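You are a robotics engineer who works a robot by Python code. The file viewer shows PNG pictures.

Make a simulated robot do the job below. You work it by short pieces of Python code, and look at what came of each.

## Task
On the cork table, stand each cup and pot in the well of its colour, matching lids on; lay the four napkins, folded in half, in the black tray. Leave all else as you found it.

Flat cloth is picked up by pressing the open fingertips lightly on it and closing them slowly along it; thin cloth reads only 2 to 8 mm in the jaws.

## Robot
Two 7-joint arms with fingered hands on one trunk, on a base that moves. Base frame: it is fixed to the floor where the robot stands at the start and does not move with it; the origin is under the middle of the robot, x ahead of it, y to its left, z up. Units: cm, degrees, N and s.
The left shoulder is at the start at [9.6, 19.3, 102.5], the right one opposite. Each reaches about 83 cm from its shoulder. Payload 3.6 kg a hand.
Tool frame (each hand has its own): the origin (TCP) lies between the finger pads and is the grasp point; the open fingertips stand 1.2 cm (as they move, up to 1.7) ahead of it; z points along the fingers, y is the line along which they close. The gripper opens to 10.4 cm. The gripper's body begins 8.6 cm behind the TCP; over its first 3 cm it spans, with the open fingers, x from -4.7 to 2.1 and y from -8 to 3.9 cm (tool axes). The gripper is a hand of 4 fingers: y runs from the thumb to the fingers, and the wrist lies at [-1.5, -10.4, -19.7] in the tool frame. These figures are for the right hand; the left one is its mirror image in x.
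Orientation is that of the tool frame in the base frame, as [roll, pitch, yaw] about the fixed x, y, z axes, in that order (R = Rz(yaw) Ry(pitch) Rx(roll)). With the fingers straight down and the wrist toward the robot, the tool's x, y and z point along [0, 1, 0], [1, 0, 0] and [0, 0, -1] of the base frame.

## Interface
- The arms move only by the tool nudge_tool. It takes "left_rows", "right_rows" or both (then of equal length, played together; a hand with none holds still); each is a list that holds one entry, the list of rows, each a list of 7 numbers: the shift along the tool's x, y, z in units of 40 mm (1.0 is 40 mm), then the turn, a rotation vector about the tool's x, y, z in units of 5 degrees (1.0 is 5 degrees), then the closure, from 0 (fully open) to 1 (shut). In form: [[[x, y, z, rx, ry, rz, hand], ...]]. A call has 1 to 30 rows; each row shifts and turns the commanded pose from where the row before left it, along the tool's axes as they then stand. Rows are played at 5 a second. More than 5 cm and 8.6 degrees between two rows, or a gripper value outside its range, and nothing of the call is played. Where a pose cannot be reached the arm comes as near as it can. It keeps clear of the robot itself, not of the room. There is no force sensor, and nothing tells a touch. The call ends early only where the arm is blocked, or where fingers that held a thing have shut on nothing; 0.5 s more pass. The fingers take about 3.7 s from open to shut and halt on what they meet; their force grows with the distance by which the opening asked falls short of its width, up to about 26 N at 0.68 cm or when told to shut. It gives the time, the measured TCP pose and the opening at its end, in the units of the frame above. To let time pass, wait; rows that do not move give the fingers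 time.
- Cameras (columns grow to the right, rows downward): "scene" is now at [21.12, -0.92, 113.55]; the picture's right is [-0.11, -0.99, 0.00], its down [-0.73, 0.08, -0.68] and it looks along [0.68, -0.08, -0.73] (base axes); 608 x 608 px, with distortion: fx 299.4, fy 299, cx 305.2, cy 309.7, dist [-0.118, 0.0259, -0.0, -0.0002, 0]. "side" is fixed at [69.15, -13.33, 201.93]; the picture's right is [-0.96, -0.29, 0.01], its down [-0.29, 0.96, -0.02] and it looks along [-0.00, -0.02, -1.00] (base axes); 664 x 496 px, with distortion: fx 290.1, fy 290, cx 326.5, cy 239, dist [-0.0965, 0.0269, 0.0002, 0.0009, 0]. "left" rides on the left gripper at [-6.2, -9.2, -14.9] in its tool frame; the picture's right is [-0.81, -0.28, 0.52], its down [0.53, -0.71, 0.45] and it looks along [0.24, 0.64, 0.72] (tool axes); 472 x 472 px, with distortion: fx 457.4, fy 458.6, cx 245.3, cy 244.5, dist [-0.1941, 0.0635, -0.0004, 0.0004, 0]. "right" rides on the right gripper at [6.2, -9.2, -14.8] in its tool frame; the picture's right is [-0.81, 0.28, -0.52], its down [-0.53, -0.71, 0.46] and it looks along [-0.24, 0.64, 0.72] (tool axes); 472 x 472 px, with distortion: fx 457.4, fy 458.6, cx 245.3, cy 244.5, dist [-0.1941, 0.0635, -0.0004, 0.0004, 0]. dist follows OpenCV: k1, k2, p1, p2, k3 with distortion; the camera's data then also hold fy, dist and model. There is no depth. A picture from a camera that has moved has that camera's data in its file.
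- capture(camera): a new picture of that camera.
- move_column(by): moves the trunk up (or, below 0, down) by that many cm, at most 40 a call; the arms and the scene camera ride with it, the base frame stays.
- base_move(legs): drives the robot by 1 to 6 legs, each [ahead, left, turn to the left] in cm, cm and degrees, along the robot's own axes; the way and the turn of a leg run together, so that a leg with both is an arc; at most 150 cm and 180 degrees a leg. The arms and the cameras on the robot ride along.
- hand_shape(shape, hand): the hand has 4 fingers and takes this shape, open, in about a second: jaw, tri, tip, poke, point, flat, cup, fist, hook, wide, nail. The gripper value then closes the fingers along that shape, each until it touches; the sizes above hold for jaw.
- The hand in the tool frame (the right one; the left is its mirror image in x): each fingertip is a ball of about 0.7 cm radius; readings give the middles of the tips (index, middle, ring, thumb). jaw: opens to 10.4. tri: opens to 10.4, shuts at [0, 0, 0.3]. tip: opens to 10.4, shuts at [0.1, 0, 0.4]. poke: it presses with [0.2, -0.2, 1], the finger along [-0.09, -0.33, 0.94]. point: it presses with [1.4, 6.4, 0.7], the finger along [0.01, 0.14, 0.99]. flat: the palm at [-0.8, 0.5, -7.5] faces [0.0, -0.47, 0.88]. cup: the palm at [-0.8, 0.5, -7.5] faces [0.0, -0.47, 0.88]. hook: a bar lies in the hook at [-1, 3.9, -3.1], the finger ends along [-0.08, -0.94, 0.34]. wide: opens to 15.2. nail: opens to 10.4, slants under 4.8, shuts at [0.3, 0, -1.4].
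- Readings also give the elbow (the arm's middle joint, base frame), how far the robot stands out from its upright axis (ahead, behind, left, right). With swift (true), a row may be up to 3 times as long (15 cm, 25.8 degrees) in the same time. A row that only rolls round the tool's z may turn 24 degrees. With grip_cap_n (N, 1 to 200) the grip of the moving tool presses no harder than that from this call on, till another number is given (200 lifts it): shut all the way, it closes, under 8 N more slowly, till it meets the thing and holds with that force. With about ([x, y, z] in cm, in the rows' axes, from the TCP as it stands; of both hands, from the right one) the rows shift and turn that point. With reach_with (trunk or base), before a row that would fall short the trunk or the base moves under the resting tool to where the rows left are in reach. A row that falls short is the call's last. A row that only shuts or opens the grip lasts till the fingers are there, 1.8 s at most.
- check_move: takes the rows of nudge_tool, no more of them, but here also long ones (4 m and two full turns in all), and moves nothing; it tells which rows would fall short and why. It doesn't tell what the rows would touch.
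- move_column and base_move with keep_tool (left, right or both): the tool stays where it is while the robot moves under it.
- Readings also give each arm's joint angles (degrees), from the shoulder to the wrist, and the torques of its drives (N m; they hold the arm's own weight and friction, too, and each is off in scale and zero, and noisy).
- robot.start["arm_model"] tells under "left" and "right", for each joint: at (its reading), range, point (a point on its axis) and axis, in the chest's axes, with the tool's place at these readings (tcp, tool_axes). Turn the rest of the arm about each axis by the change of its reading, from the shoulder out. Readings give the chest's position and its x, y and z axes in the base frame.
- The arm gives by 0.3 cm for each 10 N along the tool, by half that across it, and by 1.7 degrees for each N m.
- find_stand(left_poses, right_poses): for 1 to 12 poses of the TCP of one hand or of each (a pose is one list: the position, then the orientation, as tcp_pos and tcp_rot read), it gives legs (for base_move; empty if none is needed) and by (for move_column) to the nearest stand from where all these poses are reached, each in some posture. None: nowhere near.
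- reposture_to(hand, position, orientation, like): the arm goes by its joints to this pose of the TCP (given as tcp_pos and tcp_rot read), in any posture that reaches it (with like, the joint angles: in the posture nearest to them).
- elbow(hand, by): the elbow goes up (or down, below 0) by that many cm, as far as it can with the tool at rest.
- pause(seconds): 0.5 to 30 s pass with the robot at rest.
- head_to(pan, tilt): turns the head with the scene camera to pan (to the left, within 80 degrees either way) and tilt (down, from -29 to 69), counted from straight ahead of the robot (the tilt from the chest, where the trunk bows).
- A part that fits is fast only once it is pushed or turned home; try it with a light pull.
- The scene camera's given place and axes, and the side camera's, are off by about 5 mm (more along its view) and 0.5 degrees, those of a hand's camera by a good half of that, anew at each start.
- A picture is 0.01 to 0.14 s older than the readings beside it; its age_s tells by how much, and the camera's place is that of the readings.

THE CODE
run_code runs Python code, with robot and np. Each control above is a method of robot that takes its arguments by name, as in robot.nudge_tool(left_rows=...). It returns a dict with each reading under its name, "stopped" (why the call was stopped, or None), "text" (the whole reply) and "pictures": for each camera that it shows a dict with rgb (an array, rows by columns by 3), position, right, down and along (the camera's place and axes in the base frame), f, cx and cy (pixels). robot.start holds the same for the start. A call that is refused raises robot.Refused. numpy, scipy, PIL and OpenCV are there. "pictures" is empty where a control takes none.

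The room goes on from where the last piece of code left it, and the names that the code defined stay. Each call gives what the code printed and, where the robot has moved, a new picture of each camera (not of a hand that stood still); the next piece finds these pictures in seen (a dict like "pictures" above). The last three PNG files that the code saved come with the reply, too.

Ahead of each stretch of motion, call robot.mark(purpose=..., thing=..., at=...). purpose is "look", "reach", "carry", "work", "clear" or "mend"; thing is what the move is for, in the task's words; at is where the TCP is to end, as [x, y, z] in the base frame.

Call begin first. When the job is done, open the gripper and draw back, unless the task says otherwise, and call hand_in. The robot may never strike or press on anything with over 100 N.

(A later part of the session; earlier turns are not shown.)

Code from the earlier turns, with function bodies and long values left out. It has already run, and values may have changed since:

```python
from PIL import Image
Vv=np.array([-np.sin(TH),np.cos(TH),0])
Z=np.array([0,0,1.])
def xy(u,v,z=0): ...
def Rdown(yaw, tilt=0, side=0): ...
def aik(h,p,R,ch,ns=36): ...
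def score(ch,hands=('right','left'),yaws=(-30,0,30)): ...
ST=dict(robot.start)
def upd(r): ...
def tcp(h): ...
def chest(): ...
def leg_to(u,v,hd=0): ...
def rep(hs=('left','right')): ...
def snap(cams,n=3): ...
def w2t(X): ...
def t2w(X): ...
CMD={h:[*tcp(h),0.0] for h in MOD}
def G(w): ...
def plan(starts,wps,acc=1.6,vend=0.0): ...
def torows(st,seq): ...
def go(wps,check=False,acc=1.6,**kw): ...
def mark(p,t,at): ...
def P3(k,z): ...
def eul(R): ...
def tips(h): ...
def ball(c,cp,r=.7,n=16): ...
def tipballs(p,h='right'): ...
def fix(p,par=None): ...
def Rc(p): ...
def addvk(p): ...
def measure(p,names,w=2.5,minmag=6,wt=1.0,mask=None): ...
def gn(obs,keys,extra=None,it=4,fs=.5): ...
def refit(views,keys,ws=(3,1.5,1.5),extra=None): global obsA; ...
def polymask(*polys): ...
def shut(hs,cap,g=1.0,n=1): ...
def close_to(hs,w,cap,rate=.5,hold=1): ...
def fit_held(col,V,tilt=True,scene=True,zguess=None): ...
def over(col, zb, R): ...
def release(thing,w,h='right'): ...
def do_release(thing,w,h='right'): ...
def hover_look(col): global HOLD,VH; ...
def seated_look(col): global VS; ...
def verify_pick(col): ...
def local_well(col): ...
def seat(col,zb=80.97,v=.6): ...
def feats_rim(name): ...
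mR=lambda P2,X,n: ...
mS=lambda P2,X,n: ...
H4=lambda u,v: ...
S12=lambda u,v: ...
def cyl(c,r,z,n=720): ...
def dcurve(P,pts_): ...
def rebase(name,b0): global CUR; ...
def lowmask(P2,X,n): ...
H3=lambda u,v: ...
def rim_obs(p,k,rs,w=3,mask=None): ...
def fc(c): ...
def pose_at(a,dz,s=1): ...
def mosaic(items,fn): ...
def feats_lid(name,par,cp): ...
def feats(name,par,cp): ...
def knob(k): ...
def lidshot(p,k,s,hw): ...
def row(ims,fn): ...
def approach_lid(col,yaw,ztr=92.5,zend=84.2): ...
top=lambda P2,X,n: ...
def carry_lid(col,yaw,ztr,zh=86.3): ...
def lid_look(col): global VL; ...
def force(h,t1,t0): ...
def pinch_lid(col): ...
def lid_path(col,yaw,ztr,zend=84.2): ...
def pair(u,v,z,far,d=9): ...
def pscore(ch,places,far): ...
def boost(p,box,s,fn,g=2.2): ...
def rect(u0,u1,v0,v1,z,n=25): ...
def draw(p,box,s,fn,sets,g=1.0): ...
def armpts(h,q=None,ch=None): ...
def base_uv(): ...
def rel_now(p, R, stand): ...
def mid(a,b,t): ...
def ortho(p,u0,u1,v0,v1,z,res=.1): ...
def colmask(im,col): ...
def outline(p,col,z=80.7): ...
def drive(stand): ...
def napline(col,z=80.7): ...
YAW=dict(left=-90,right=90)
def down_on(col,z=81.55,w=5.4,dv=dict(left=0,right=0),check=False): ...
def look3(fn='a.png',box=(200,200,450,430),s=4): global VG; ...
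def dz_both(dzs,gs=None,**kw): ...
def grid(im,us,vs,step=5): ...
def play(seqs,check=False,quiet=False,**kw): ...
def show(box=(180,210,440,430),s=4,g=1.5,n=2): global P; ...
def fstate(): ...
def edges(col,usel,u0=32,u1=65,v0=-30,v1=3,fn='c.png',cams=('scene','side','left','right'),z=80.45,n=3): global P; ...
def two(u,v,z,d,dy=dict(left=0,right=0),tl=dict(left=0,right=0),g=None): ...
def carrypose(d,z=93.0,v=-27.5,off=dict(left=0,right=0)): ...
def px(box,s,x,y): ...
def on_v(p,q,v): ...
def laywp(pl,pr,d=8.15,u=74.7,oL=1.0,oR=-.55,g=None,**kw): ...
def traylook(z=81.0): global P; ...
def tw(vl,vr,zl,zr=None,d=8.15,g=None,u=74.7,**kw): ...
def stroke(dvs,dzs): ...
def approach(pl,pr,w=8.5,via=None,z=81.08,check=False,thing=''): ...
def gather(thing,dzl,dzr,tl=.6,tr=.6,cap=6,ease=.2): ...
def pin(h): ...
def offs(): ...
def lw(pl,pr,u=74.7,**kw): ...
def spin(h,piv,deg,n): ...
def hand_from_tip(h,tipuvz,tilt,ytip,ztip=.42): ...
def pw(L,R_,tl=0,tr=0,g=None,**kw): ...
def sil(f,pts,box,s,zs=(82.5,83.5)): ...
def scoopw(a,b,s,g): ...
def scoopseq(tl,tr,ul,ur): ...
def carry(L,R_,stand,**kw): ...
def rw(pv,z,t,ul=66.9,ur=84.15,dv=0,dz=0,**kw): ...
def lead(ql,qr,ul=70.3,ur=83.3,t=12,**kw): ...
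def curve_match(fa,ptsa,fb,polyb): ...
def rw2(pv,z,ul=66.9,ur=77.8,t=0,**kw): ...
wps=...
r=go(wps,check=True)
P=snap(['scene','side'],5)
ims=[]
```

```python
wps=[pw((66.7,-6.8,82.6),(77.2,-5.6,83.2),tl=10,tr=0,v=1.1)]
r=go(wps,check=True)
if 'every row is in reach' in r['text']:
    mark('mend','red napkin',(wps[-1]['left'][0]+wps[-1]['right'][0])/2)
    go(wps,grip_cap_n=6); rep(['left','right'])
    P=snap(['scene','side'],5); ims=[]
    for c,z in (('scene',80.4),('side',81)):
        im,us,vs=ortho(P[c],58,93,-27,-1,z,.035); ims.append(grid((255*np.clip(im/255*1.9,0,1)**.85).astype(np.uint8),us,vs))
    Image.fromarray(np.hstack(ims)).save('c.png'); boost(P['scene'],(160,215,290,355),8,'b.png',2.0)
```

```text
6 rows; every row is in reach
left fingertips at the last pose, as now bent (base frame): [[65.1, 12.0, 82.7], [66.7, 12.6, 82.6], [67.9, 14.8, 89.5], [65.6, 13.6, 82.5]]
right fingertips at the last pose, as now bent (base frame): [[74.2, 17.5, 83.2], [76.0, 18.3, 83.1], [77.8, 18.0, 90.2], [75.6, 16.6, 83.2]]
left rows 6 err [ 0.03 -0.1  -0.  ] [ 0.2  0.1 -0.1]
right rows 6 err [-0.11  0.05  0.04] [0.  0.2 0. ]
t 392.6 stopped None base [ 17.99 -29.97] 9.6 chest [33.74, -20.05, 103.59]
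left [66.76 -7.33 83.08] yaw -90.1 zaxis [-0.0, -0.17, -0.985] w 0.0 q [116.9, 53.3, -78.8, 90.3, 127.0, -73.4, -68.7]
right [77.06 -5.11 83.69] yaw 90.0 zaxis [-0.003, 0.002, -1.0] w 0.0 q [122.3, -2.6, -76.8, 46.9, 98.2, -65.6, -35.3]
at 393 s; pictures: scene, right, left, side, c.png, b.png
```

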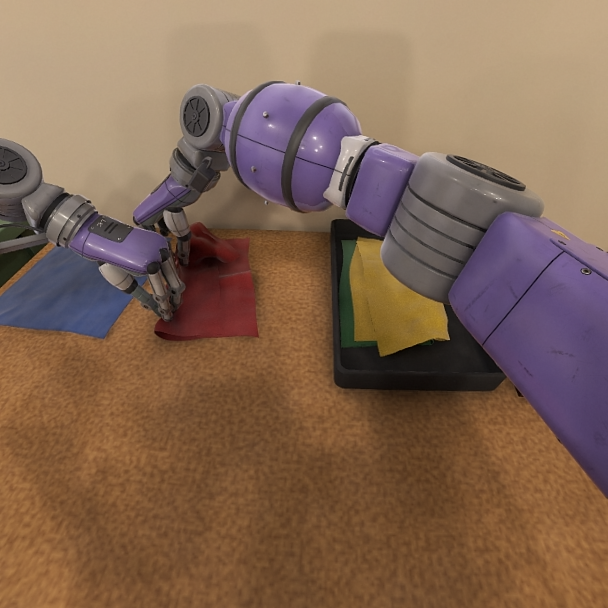

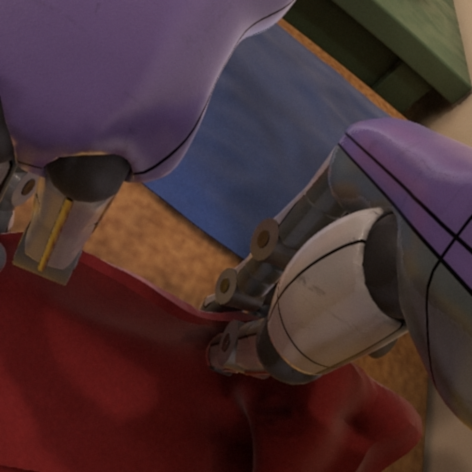

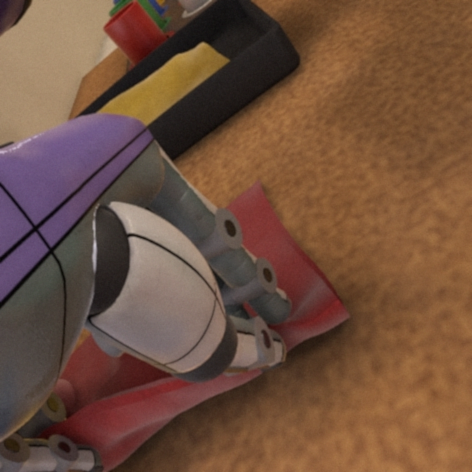

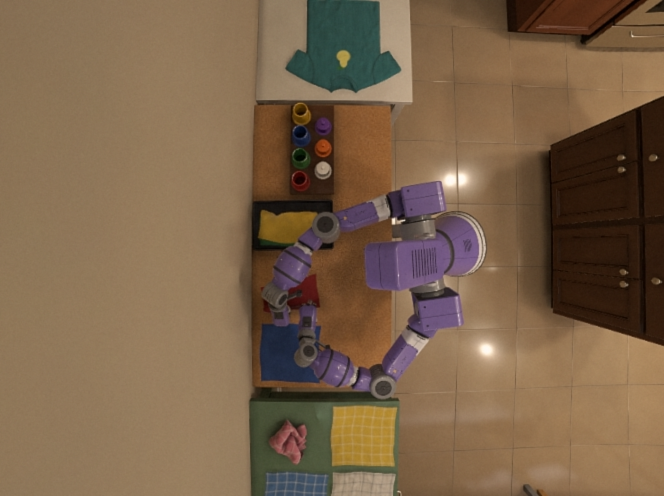

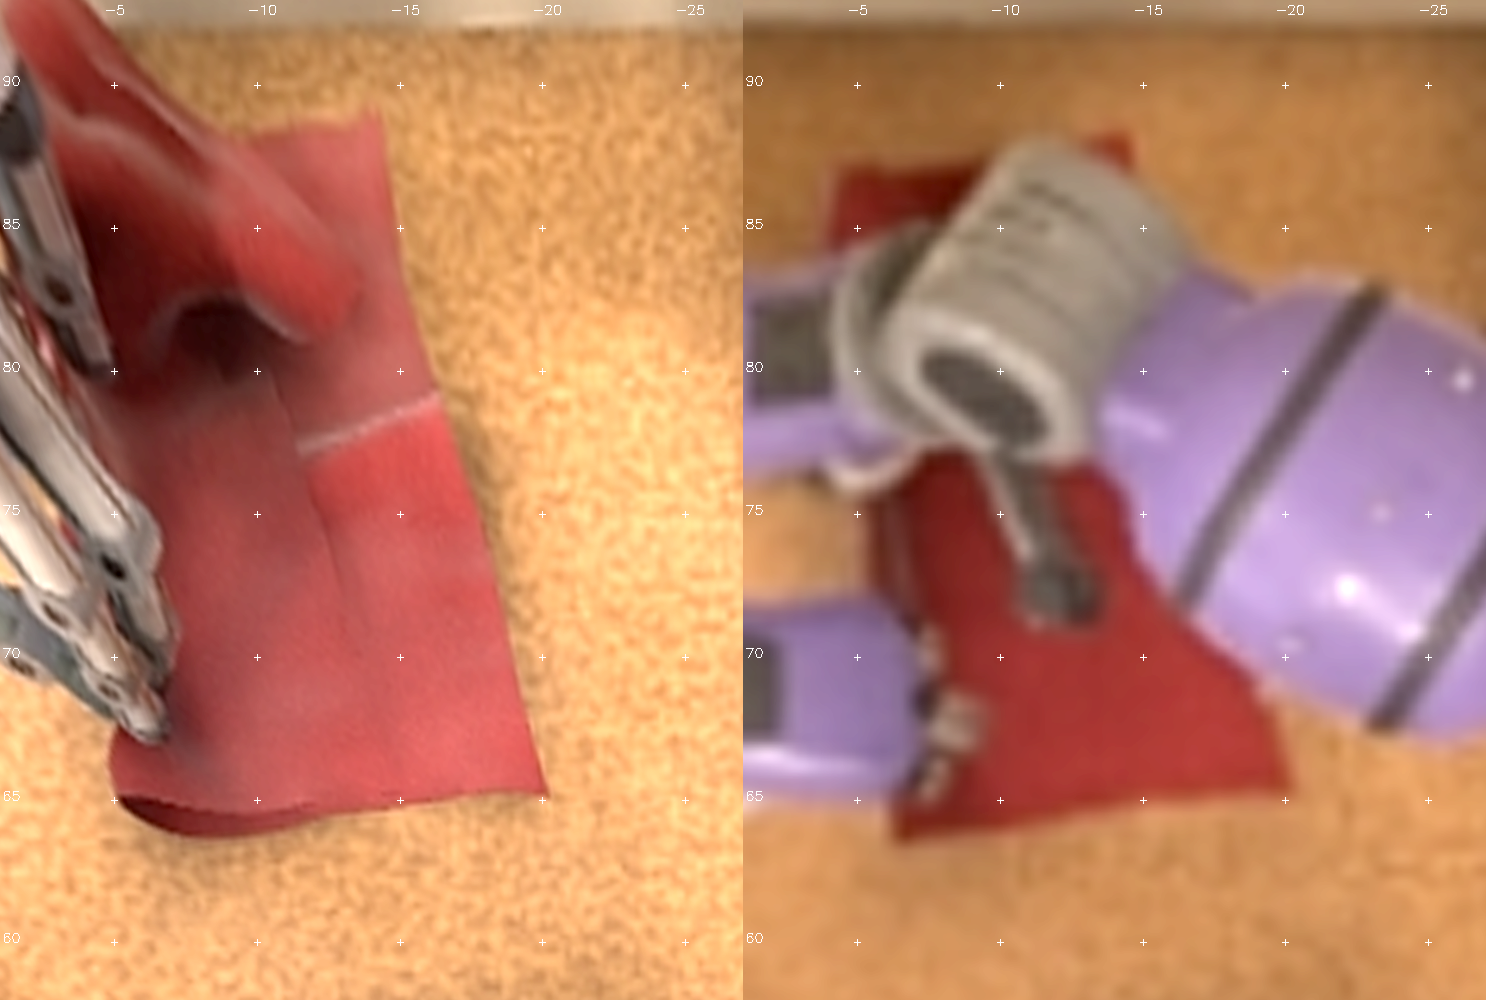

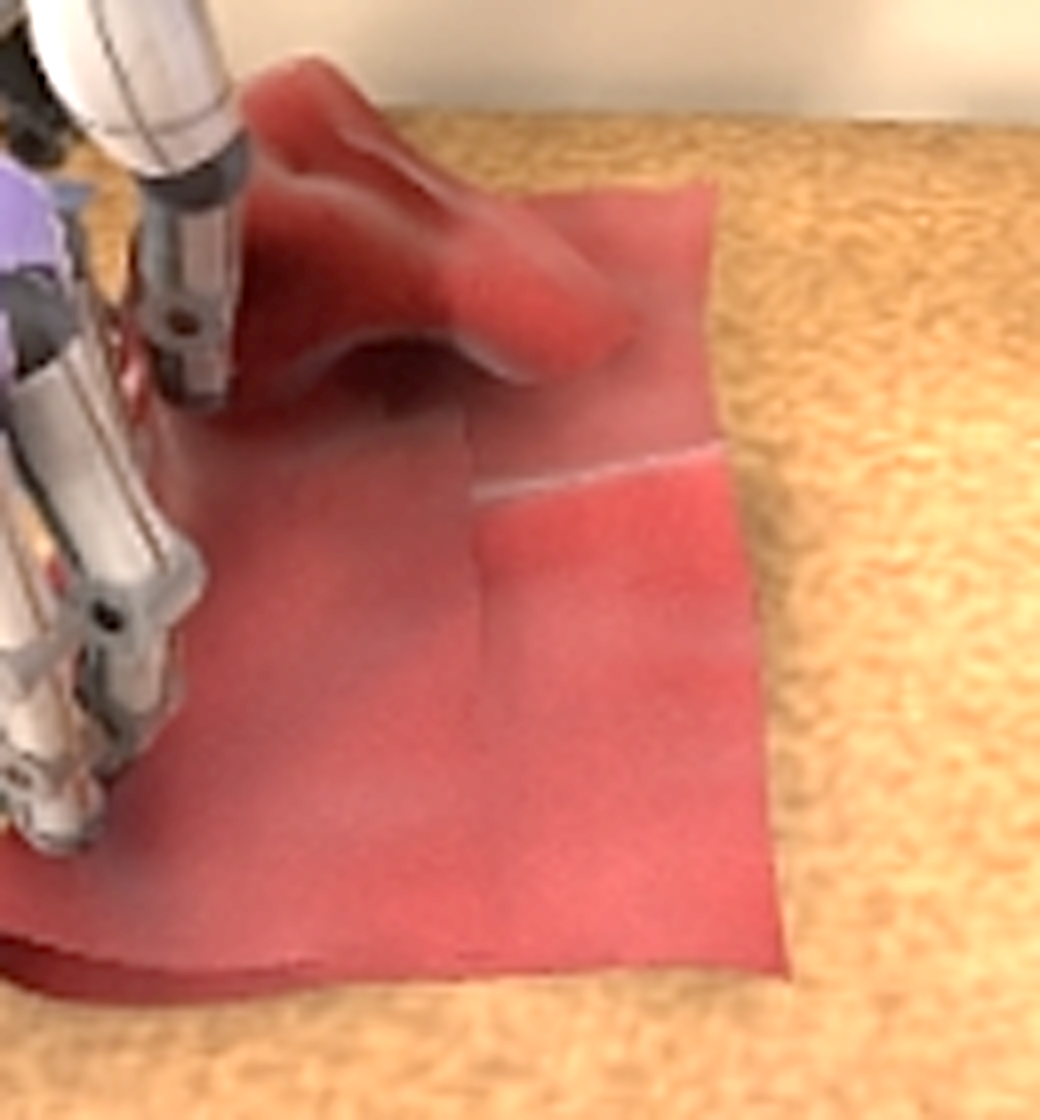

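```python
gE=G(3.4); Rl,Rr=Rdown(-77,1.0),Rdown(90,.6)
EL,ER=w2t(xy(68.0,-17.75,81.05)),w2t(xy(84.7,-13.25,81.1))
S={h:[(CMD[h][0]+z*Z,CMD[h][1],gE) for z in (0,.1,.3)] for h in YAW}
S2=plan({h:S[h][-1] for h in YAW},[dict(left=(CMD['left'][0]+3.5*Z-1*Vv,None,None),right=(CMD['right'][0]+4.6*Z-.5*Vv,None,None),v=1.5,b=1.5),dict(left=(EL+5*Z,Rl,None),right=(ER+6.5*Z,Rr,None),v=2.2,b=2),dict(left=(EL+2.2*Z,None,None),right=(ER+2.8*Z,None,None),v=1.3)])
S={h:S[h]+S2[h] for h in YAW}
r=play(S,check=True)
if 'every row is in reach' in r['text']:
    mark('mend','red napkin',(EL+ER)/2)
    play(S); rep(['left','right'])
    edges('red',[66,68,72,76,80,83,84.7,87],u0=58,u1=93,v0=-25,v1=0,cams=('scene','side','left','right'),z=80.4)
    show(box=(150,200,330,370),s=5,g=1.8)
```

```text
15 rows; every row is in reach
left fingertips at the last pose, as now bent (base frame): [[69.5, 2.1, 82.9], [70.9, 3.1, 82.8], [72.1, 4.6, 89.8], [69.7, 3.9, 82.8]]
right fingertips at the last pose, as now bent (base frame): [[83.8, 12.0, 83.5], [85.5, 12.7, 83.4], [87.3, 12.4, 90.5], [85.1, 11.0, 83.5]]
left rows 15 err [ 0.02 -0.04  0.03] [ 0.1  0.1 -0.1]
right rows 15 err [-0.1   0.06 -0.03] [-0.1  0.3  0. ]
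t 396.9 stopped None base [ 17.99 -29.97] 9.6 chest [33.69, -20.08, 103.81]
left [ 68.   -17.85  83.28] yaw -77.1 zaxis [0.004, -0.015, -1.0] w 3.36 q [124.9, 42.3, -87.4, 101.6, 108.5, -58.6, -32.7]
right [ 84.59 -13.26  83.87] yaw 90.0 zaxis [-0.005, 0.01, -1.0] w 3.36 q [124.8, -3.6, -76.0, 21.8, 108.1, -73.0, -59.4]
scene: 66 -4.8 -20.0 | 68 -4.3 -19.5 | 72 -2.5 -18.4 | 76 -1.5 -17.4 | 80 -0.2 -12.1 | 83 0.0 -3.8 | 
side: 66 -14.9 -20.0 | 72 -6.3 -6.3 | 76 -2.1 -17.4 | 80 -0.8 -16.2 | 83 -0.6 -15.1 | 84.7 0.0 -13.2 | 87 -2.7 -6.0 | 
left: 66 -11.9 -20.0 | 68 -12.2 -19.6 | 72 -12.9 -15.4 | 76 -13.4 -17.2 | 80 -13.8 -16.6 | 83 -14.1 -15.7 | 84.7 -14.3 -15.0 | 87 -14.4 -14.8 | 
right: 66 -2.0 -2.0 | 68 -2.6 -4.7 | 72 -1.2 -10.1 | 76 -0.3 -15.9 | 80 0.0 -21.2 | 83 0.0 -15.1 | 84.7 0.0 -15.0 | 87 0.0 -12.3 |
at 397 s; pictures: scene, right, left, side, c.png, a.png, b.png
```

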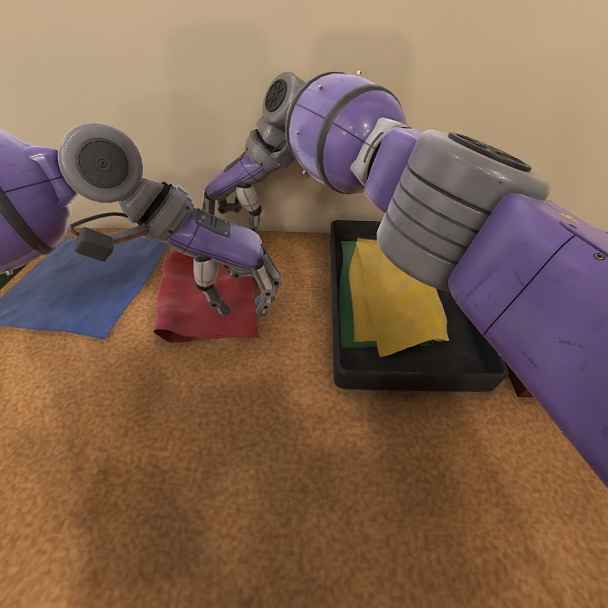

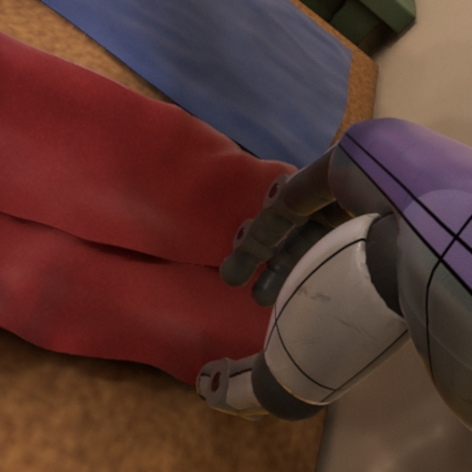

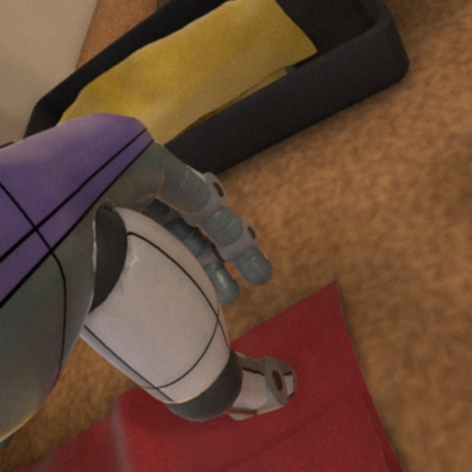

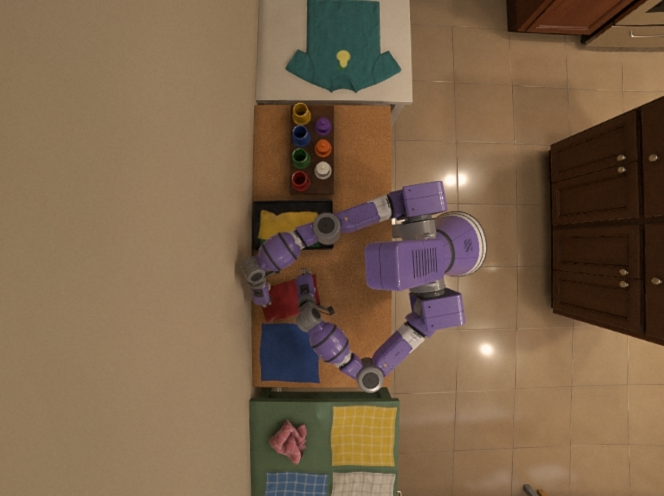

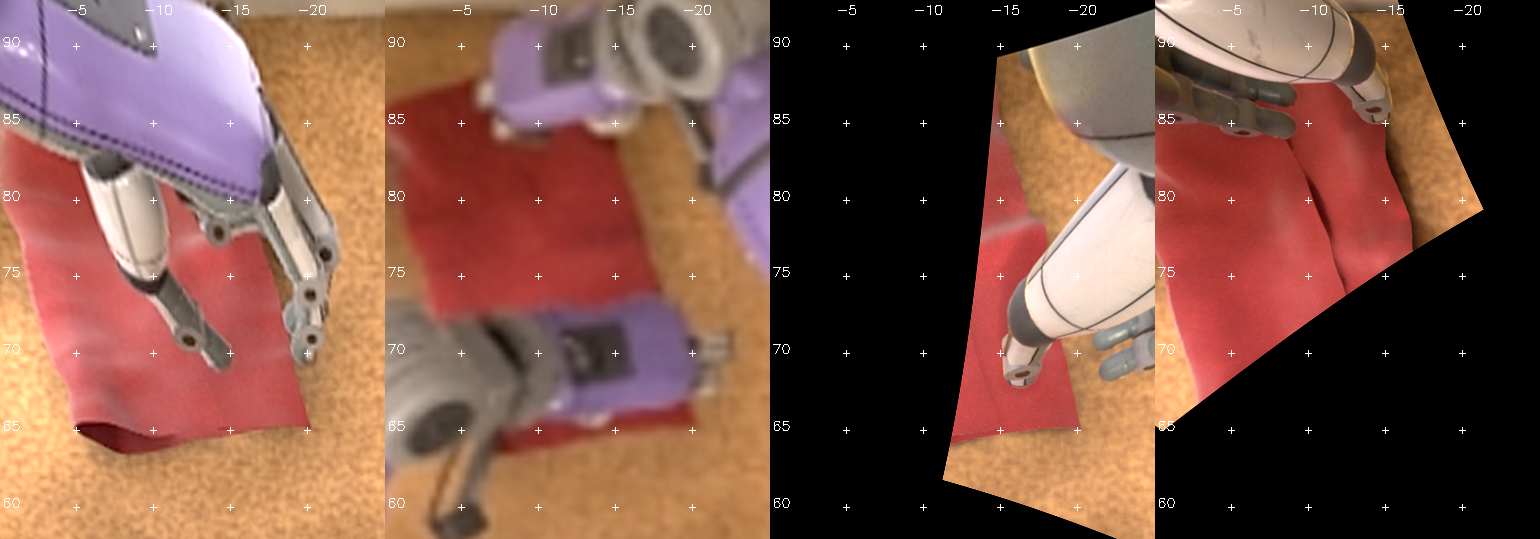

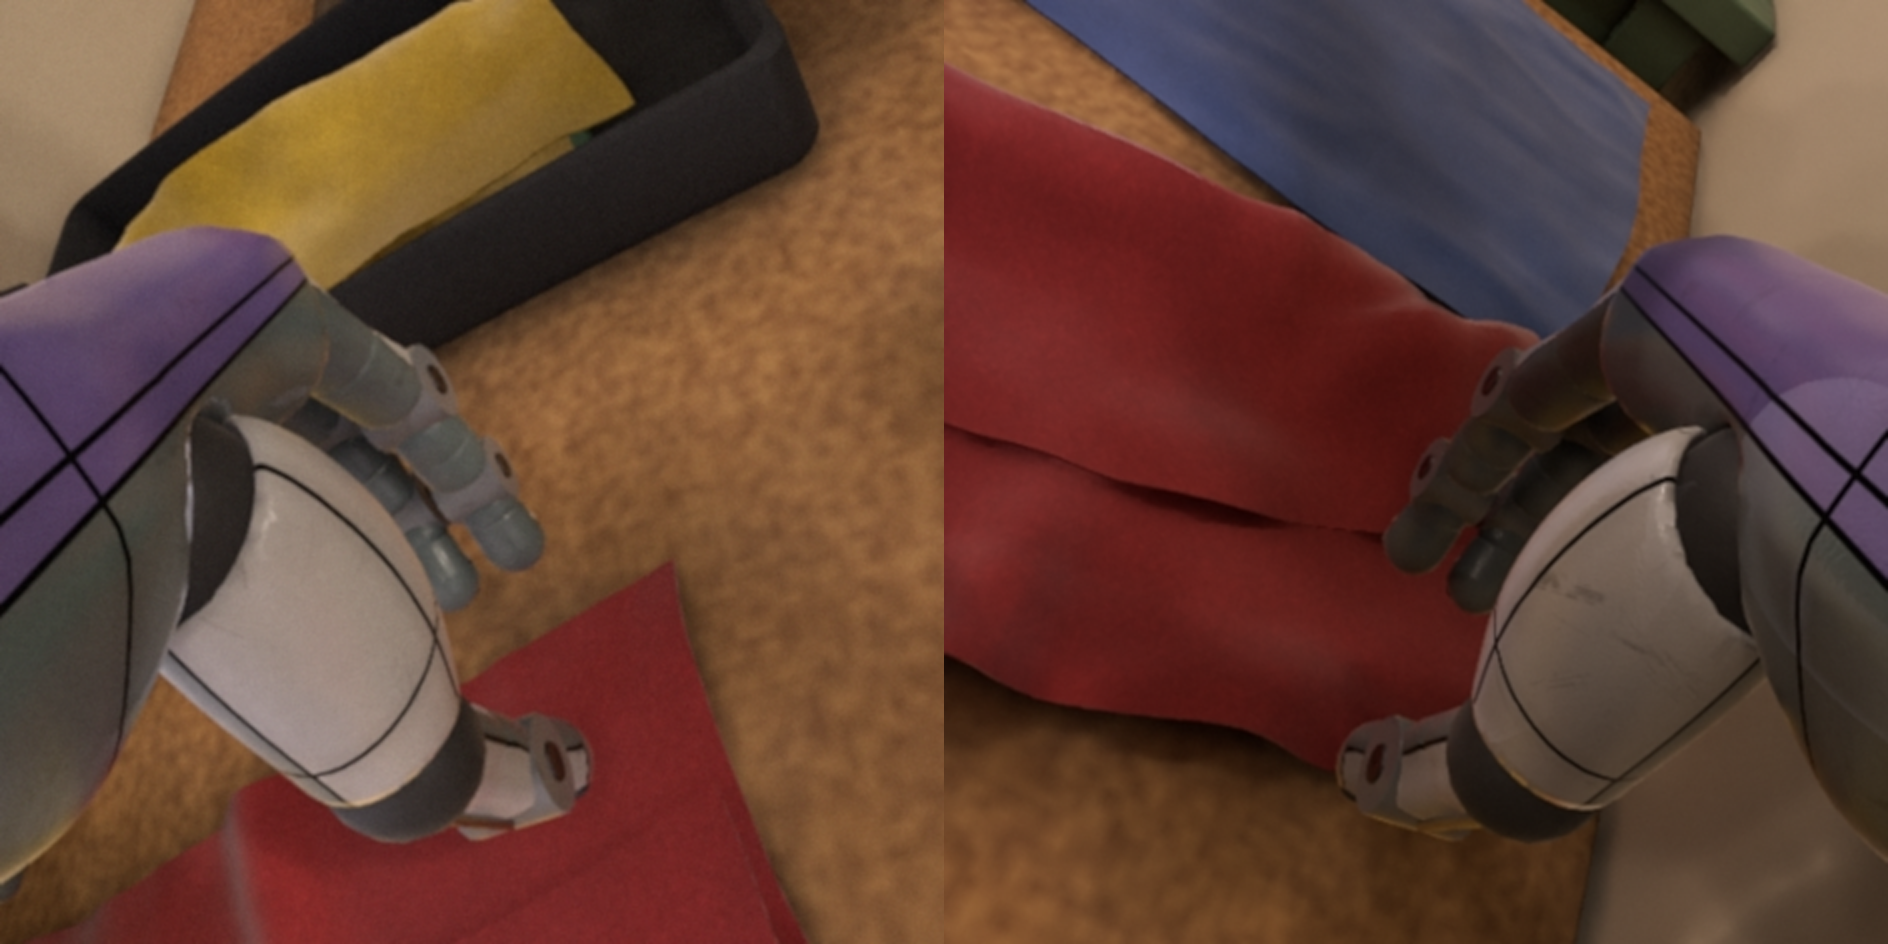

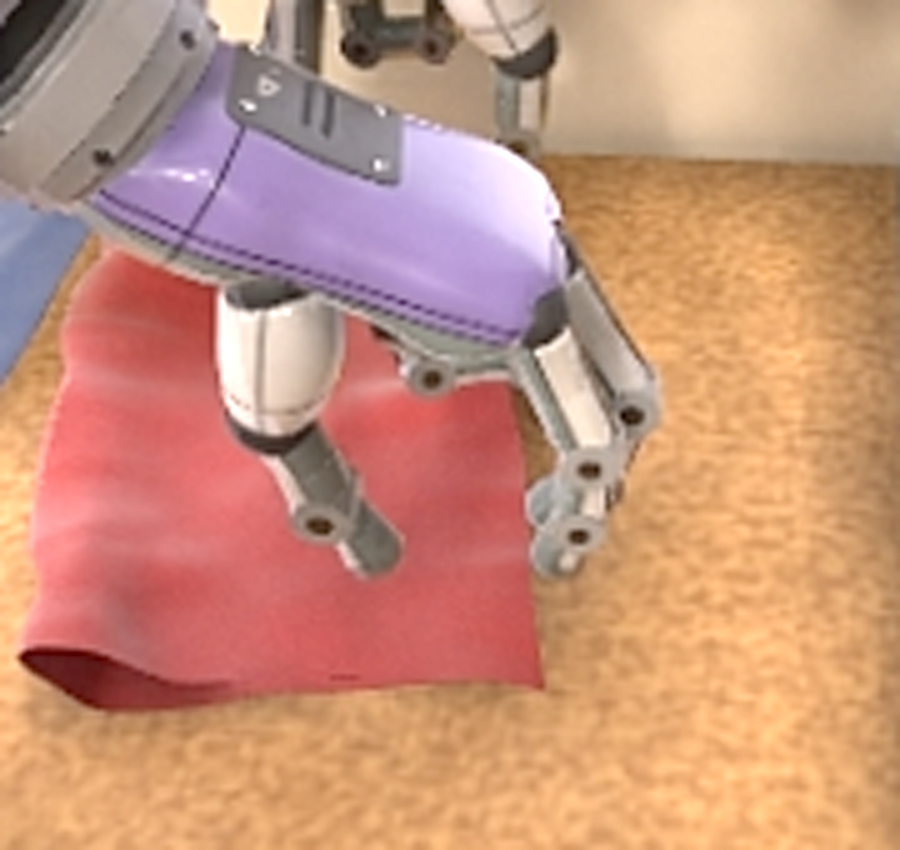

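```python
def edgepinch(EL,ER,Rl,Rr,thing,purpose='work',zl=80.96,zr=80.97):
    a=EL.copy(); a[2]=zl; b=ER.copy(); b[2]=zr
    S=plan({h:tuple(CMD[h]) for h in YAW},[dict(left=(a+.6*Z,Rl,None),right=(b+.6*Z,Rr,None),v=1.0),dict(left=(a,None,None),right=(b,None,None),v=.25)])
    for z in (0,0,.005,.01,.02,.03,.06,.12,.18,.2,.2,.2):
        S['left'].append((a+z*Z,Rl,1.)); S['right'].append((b+z*Z,Rr,1.))
    r=play(S,check=True)
    if 'every row is in reach' in r['text']:
        mark(purpose,thing,(a+b)/2); play(S,grip_cap_n=6); fstate(); print({h:pin(h).round(2) for h in YAW})
t0={h:ST[h+'_joint torques'] for h in YAW}
edgepinch(w2t(xy(68.0,-17.8,81)),w2t(xy(84.7,-13.3,81)),Rdown(-77,.6),Rdown(90,.6),'red napkin','mend')
show(box=(150,200,330,370),s=5,g=1.8)
```

```text
17 rows; every row is in reach
left fingertips at the last pose, as now bent (base frame): [[70.7, 0.3, 80.8], [72.2, 1.2, 80.8], [72.0, 4.8, 86.6], [69.0, 5.0, 80.8]]
right fingertips at the last pose, as now bent (base frame): [[83.2, 14.2, 80.8], [84.9, 14.7, 80.8], [87.4, 12.1, 86.7], [85.5, 9.7, 80.8]]
left rows 17 err [-0.   -0.06  0.12] [-0.1 -0.2 -0.1]
right rows 17 err [-0.08  0.03  0.12] [-0.1  0.1  0. ]
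t 403.6 stopped None base [ 17.99 -29.97] 9.6 chest [33.66, -20.09, 103.81]
left [ 67.98 -17.92  81.28] yaw -77.1 zaxis [0.005, -0.013, -1.0] w 0.0 q [122.6, 42.2, -87.9, 101.5, 106.6, -57.1, -33.3]
right [ 84.6  -13.34  81.29] yaw 90.0 zaxis [-0.002, 0.009, -1.0] w 0.0 q [122.2, -3.6, -75.6, 21.9, 106.9, -71.1, -60.6]
left [-0.4  2.1  2.5] [[-0.87, -0.02, 0.21], [0.87, -0.02, 0.46], [2.53, -0.52, -6.57], [-0.03, -0.69, 0.41]] [81.07 80.82 87.85 80.86]
right [ 0.4 -1.6  4.2] [[0.8, -0.1, 0.3], [-0.9, -0.09, 0.44], [-2.52, -0.47, -6.45], [-0.12, -0.78, 0.36]] [80.99 80.85 87.73 80.92]
{'left': array([ 67.9 , -17.52,  80.9 ]), 'right': array([ 84.71, -13.7 ,  80.92])}
at 404 s; pictures: scene, right, left, side, a.png, b.png
```

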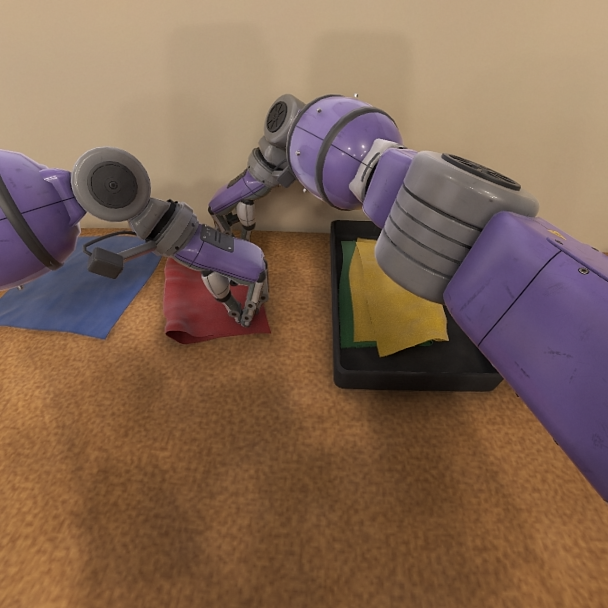

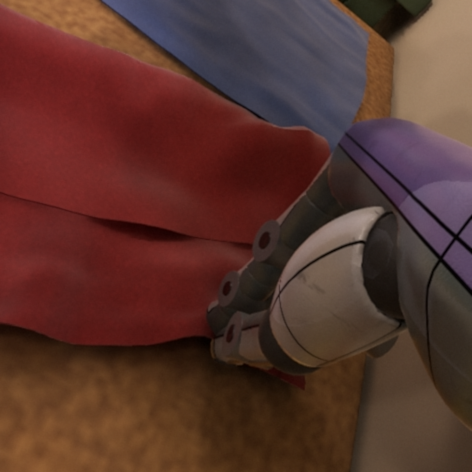

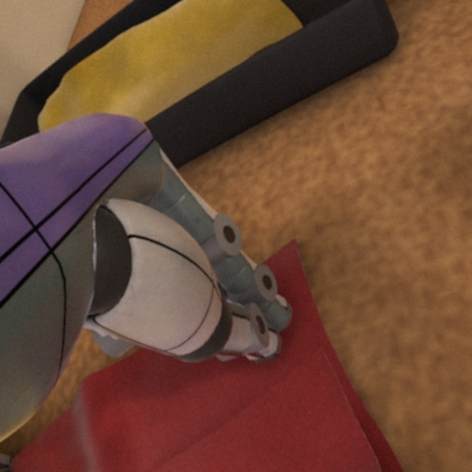

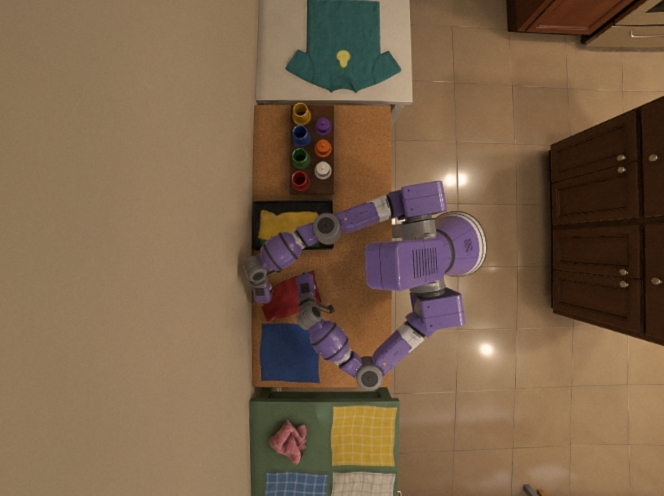

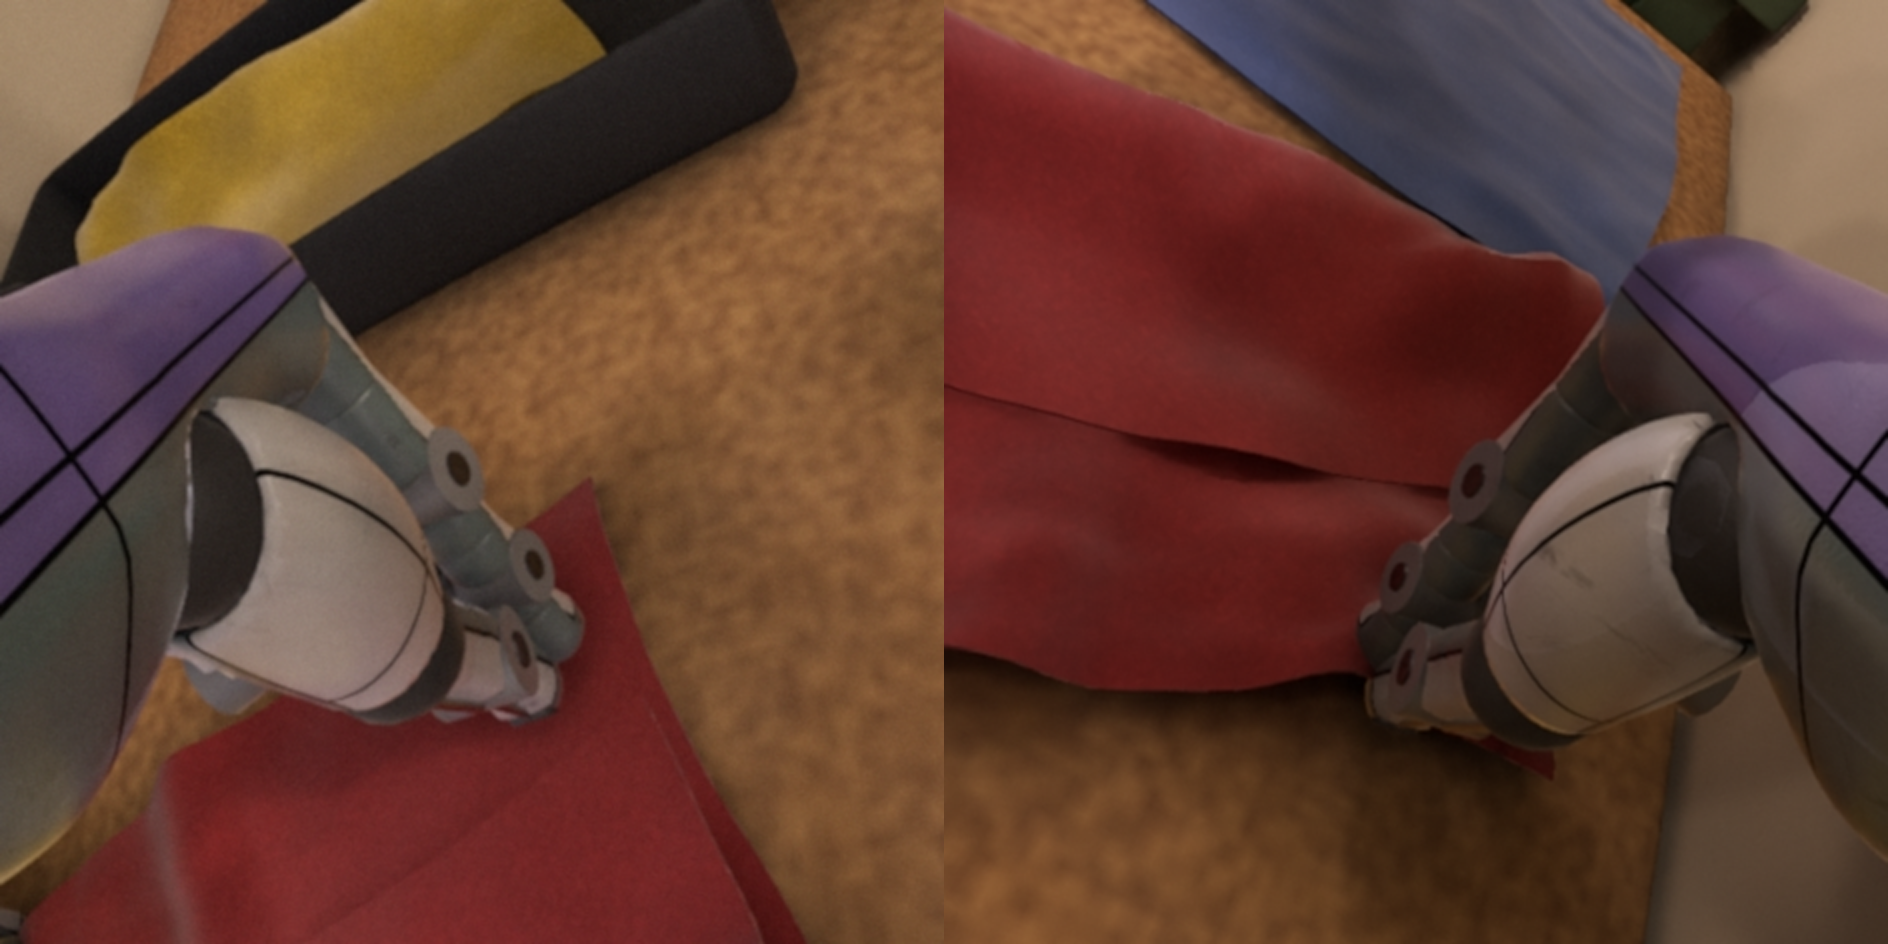

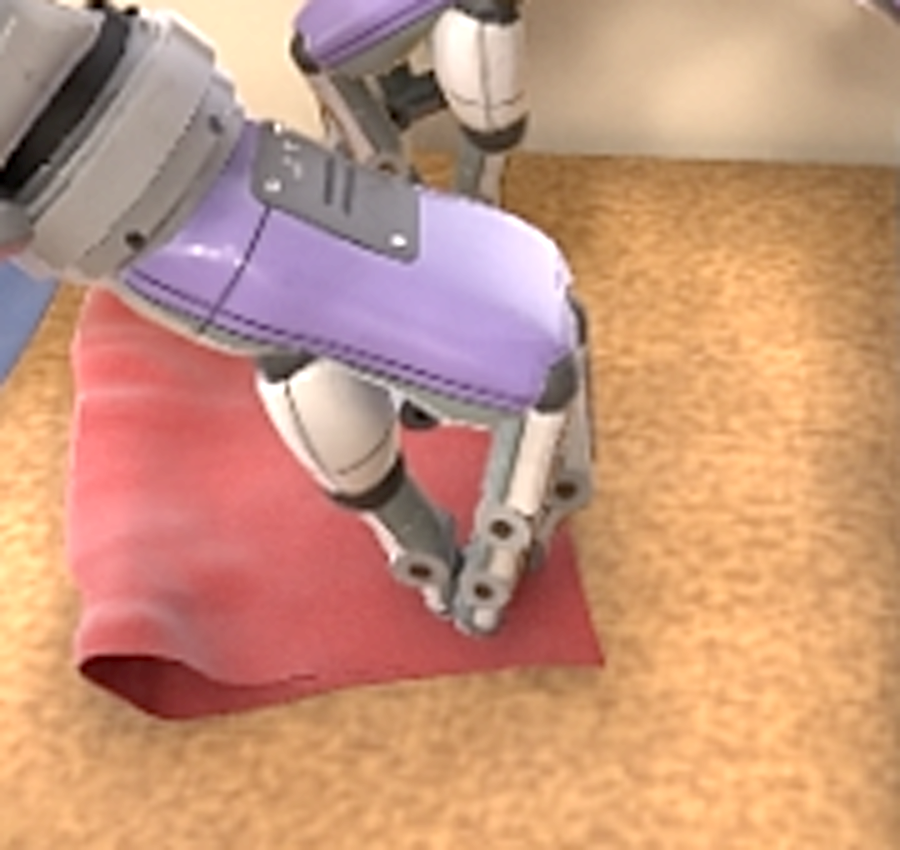

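```python
gS=G(.6)
cl,cr=CMD['left'][0].copy(),CMD['right'][0].copy(); Rl0=CMD['left'][1]
r1=w2t(xy(84.3,-12.2,81.75)); r2=w2t(xy(84.2,-11.2,81.05)); l2=cl.copy(); l2[2]=81.03
wps=[dict(left=(cl,None,None),right=(cr+.6*Z,None,None),v=.5,b=.25),dict(left=(cl,None,None),right=(w2t(xy(84.2,-11.2,81.7)),None,None),v=.9,b=.25),dict(left=(l2,None,None),right=(r2,None,None),v=.35),
     dict(left=(w2t(xy(62.0,-20.6,81.03)),Rdown(-86,.6),None),right=(w2t(xy(79.2,-18.0,81.05)),Rdown(82,.6),None),v=1.1,b=2),
     dict(left=(w2t(xy(60.6,-23.9,81.03)),Rdown(-93,.6),None),right=(w2t(xy(77.9,-23.5,81.05)),Rdown(76,.6),None),v=1.1)]
r=go(wps,check=True)
if 'every row is in reach' in r['text']:
    mark('mend','red napkin',(wps[-1]['left'][0]+wps[-1]['right'][0])/2)
    go(wps,grip_cap_n=6); fstate()
    edges('red',[58,60,64,68,72,76,78,80],u0=52,u1=90,v0=-31,v1=-1,cams=('scene','side','left','right'),z=80.4)
    show(box=(170,210,350,400),s=5,g=1.8)
```

```text
19 rows; every row is in reach
left fingertips at the last pose, as now bent (base frame): [[64.1, -5.4, 80.7], [65.8, -4.9, 80.5], [67.3, -4.0, 87.6], [64.8, -4.6, 80.6]]
right fingertips at the last pose, as now bent (base frame): [[80.5, 0.2, 80.7], [82.2, 0.3, 80.6], [83.8, 0.0, 87.6], [81.4, -0.4, 80.6]]
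left rows 19 err [0.03 0.06 0.24] [ 0.1 -0.4  0. ]
right rows 19 err [-0.17  0.12  0.24] [0.2 0.  0.1]
t 407.8 stopped None base [ 17.99 -29.97] 9.6 chest [33.67, -20.06, 103.69]
left [ 60.61 -23.89  81.27] yaw -93.0 zaxis [0.006, -0.011, -1.0] w 0.0 q [123.5, 38.5, -89.3, 112.8, 107.1, -57.2, -34.3]
right [ 77.71 -23.45  81.29] yaw 76.1 zaxis [0.003, 0.014, -1.0] w 0.0 q [121.3, 34.6, -85.0, 87.2, 95.9, -55.2, -17.1]
left [-0.6  6.2 10.1] [[-0.87, -0.02, 0.21], [0.9, 0.02, 0.35], [2.53, -0.52, -6.57], [-0.03, -0.69, 0.41]] [81.05 80.93 87.85 80.85]
right [-2.9 -3.8  5.8] [[0.8, -0.13, 0.32], [-0.78, 0.16, 0.4], [-2.52, -0.47, -6.45], [-0.14, -0.68, 0.39]] [80.97 80.89 87.73 80.89]
scene: 58 -26.0 -27.1 | 60 -12.8 -26.9 | 64 -11.9 -23.9 | 68 -11.7 -16.3 | 76 -25.4 -26.8 | 78 -22.2 -26.8 | 80 -4.4 -27.3 | 
side: 58 -26.0 -26.9 | 64 -27.2 -27.2 | 68 -12.1 -27.3 | 72 -12.3 -27.2 | 76 -12.0 -27.3 | 78 -12.2 -19.1 | 80 -12.6 -18.7 | 
left: 58 -25.3 -27.1 | 60 -17.4 -23.5 | 64 -19.2 -24.5 | 68 -20.9 -27.3 | 72 -22.5 -29.6 | 76 -24.1 -27.2 | 78 -25.4 -26.3 | 
right: 64 -8.7 -12.8 | 68 -4.7 -22.6 | 72 -10.7 -30.0 | 76 -10.4 -29.4 | 78 -10.7 -26.9 | 80 -11.5 -27.2 |
at 408 s; pictures: scene, right, left, side, c.png, a.png, b.png
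```

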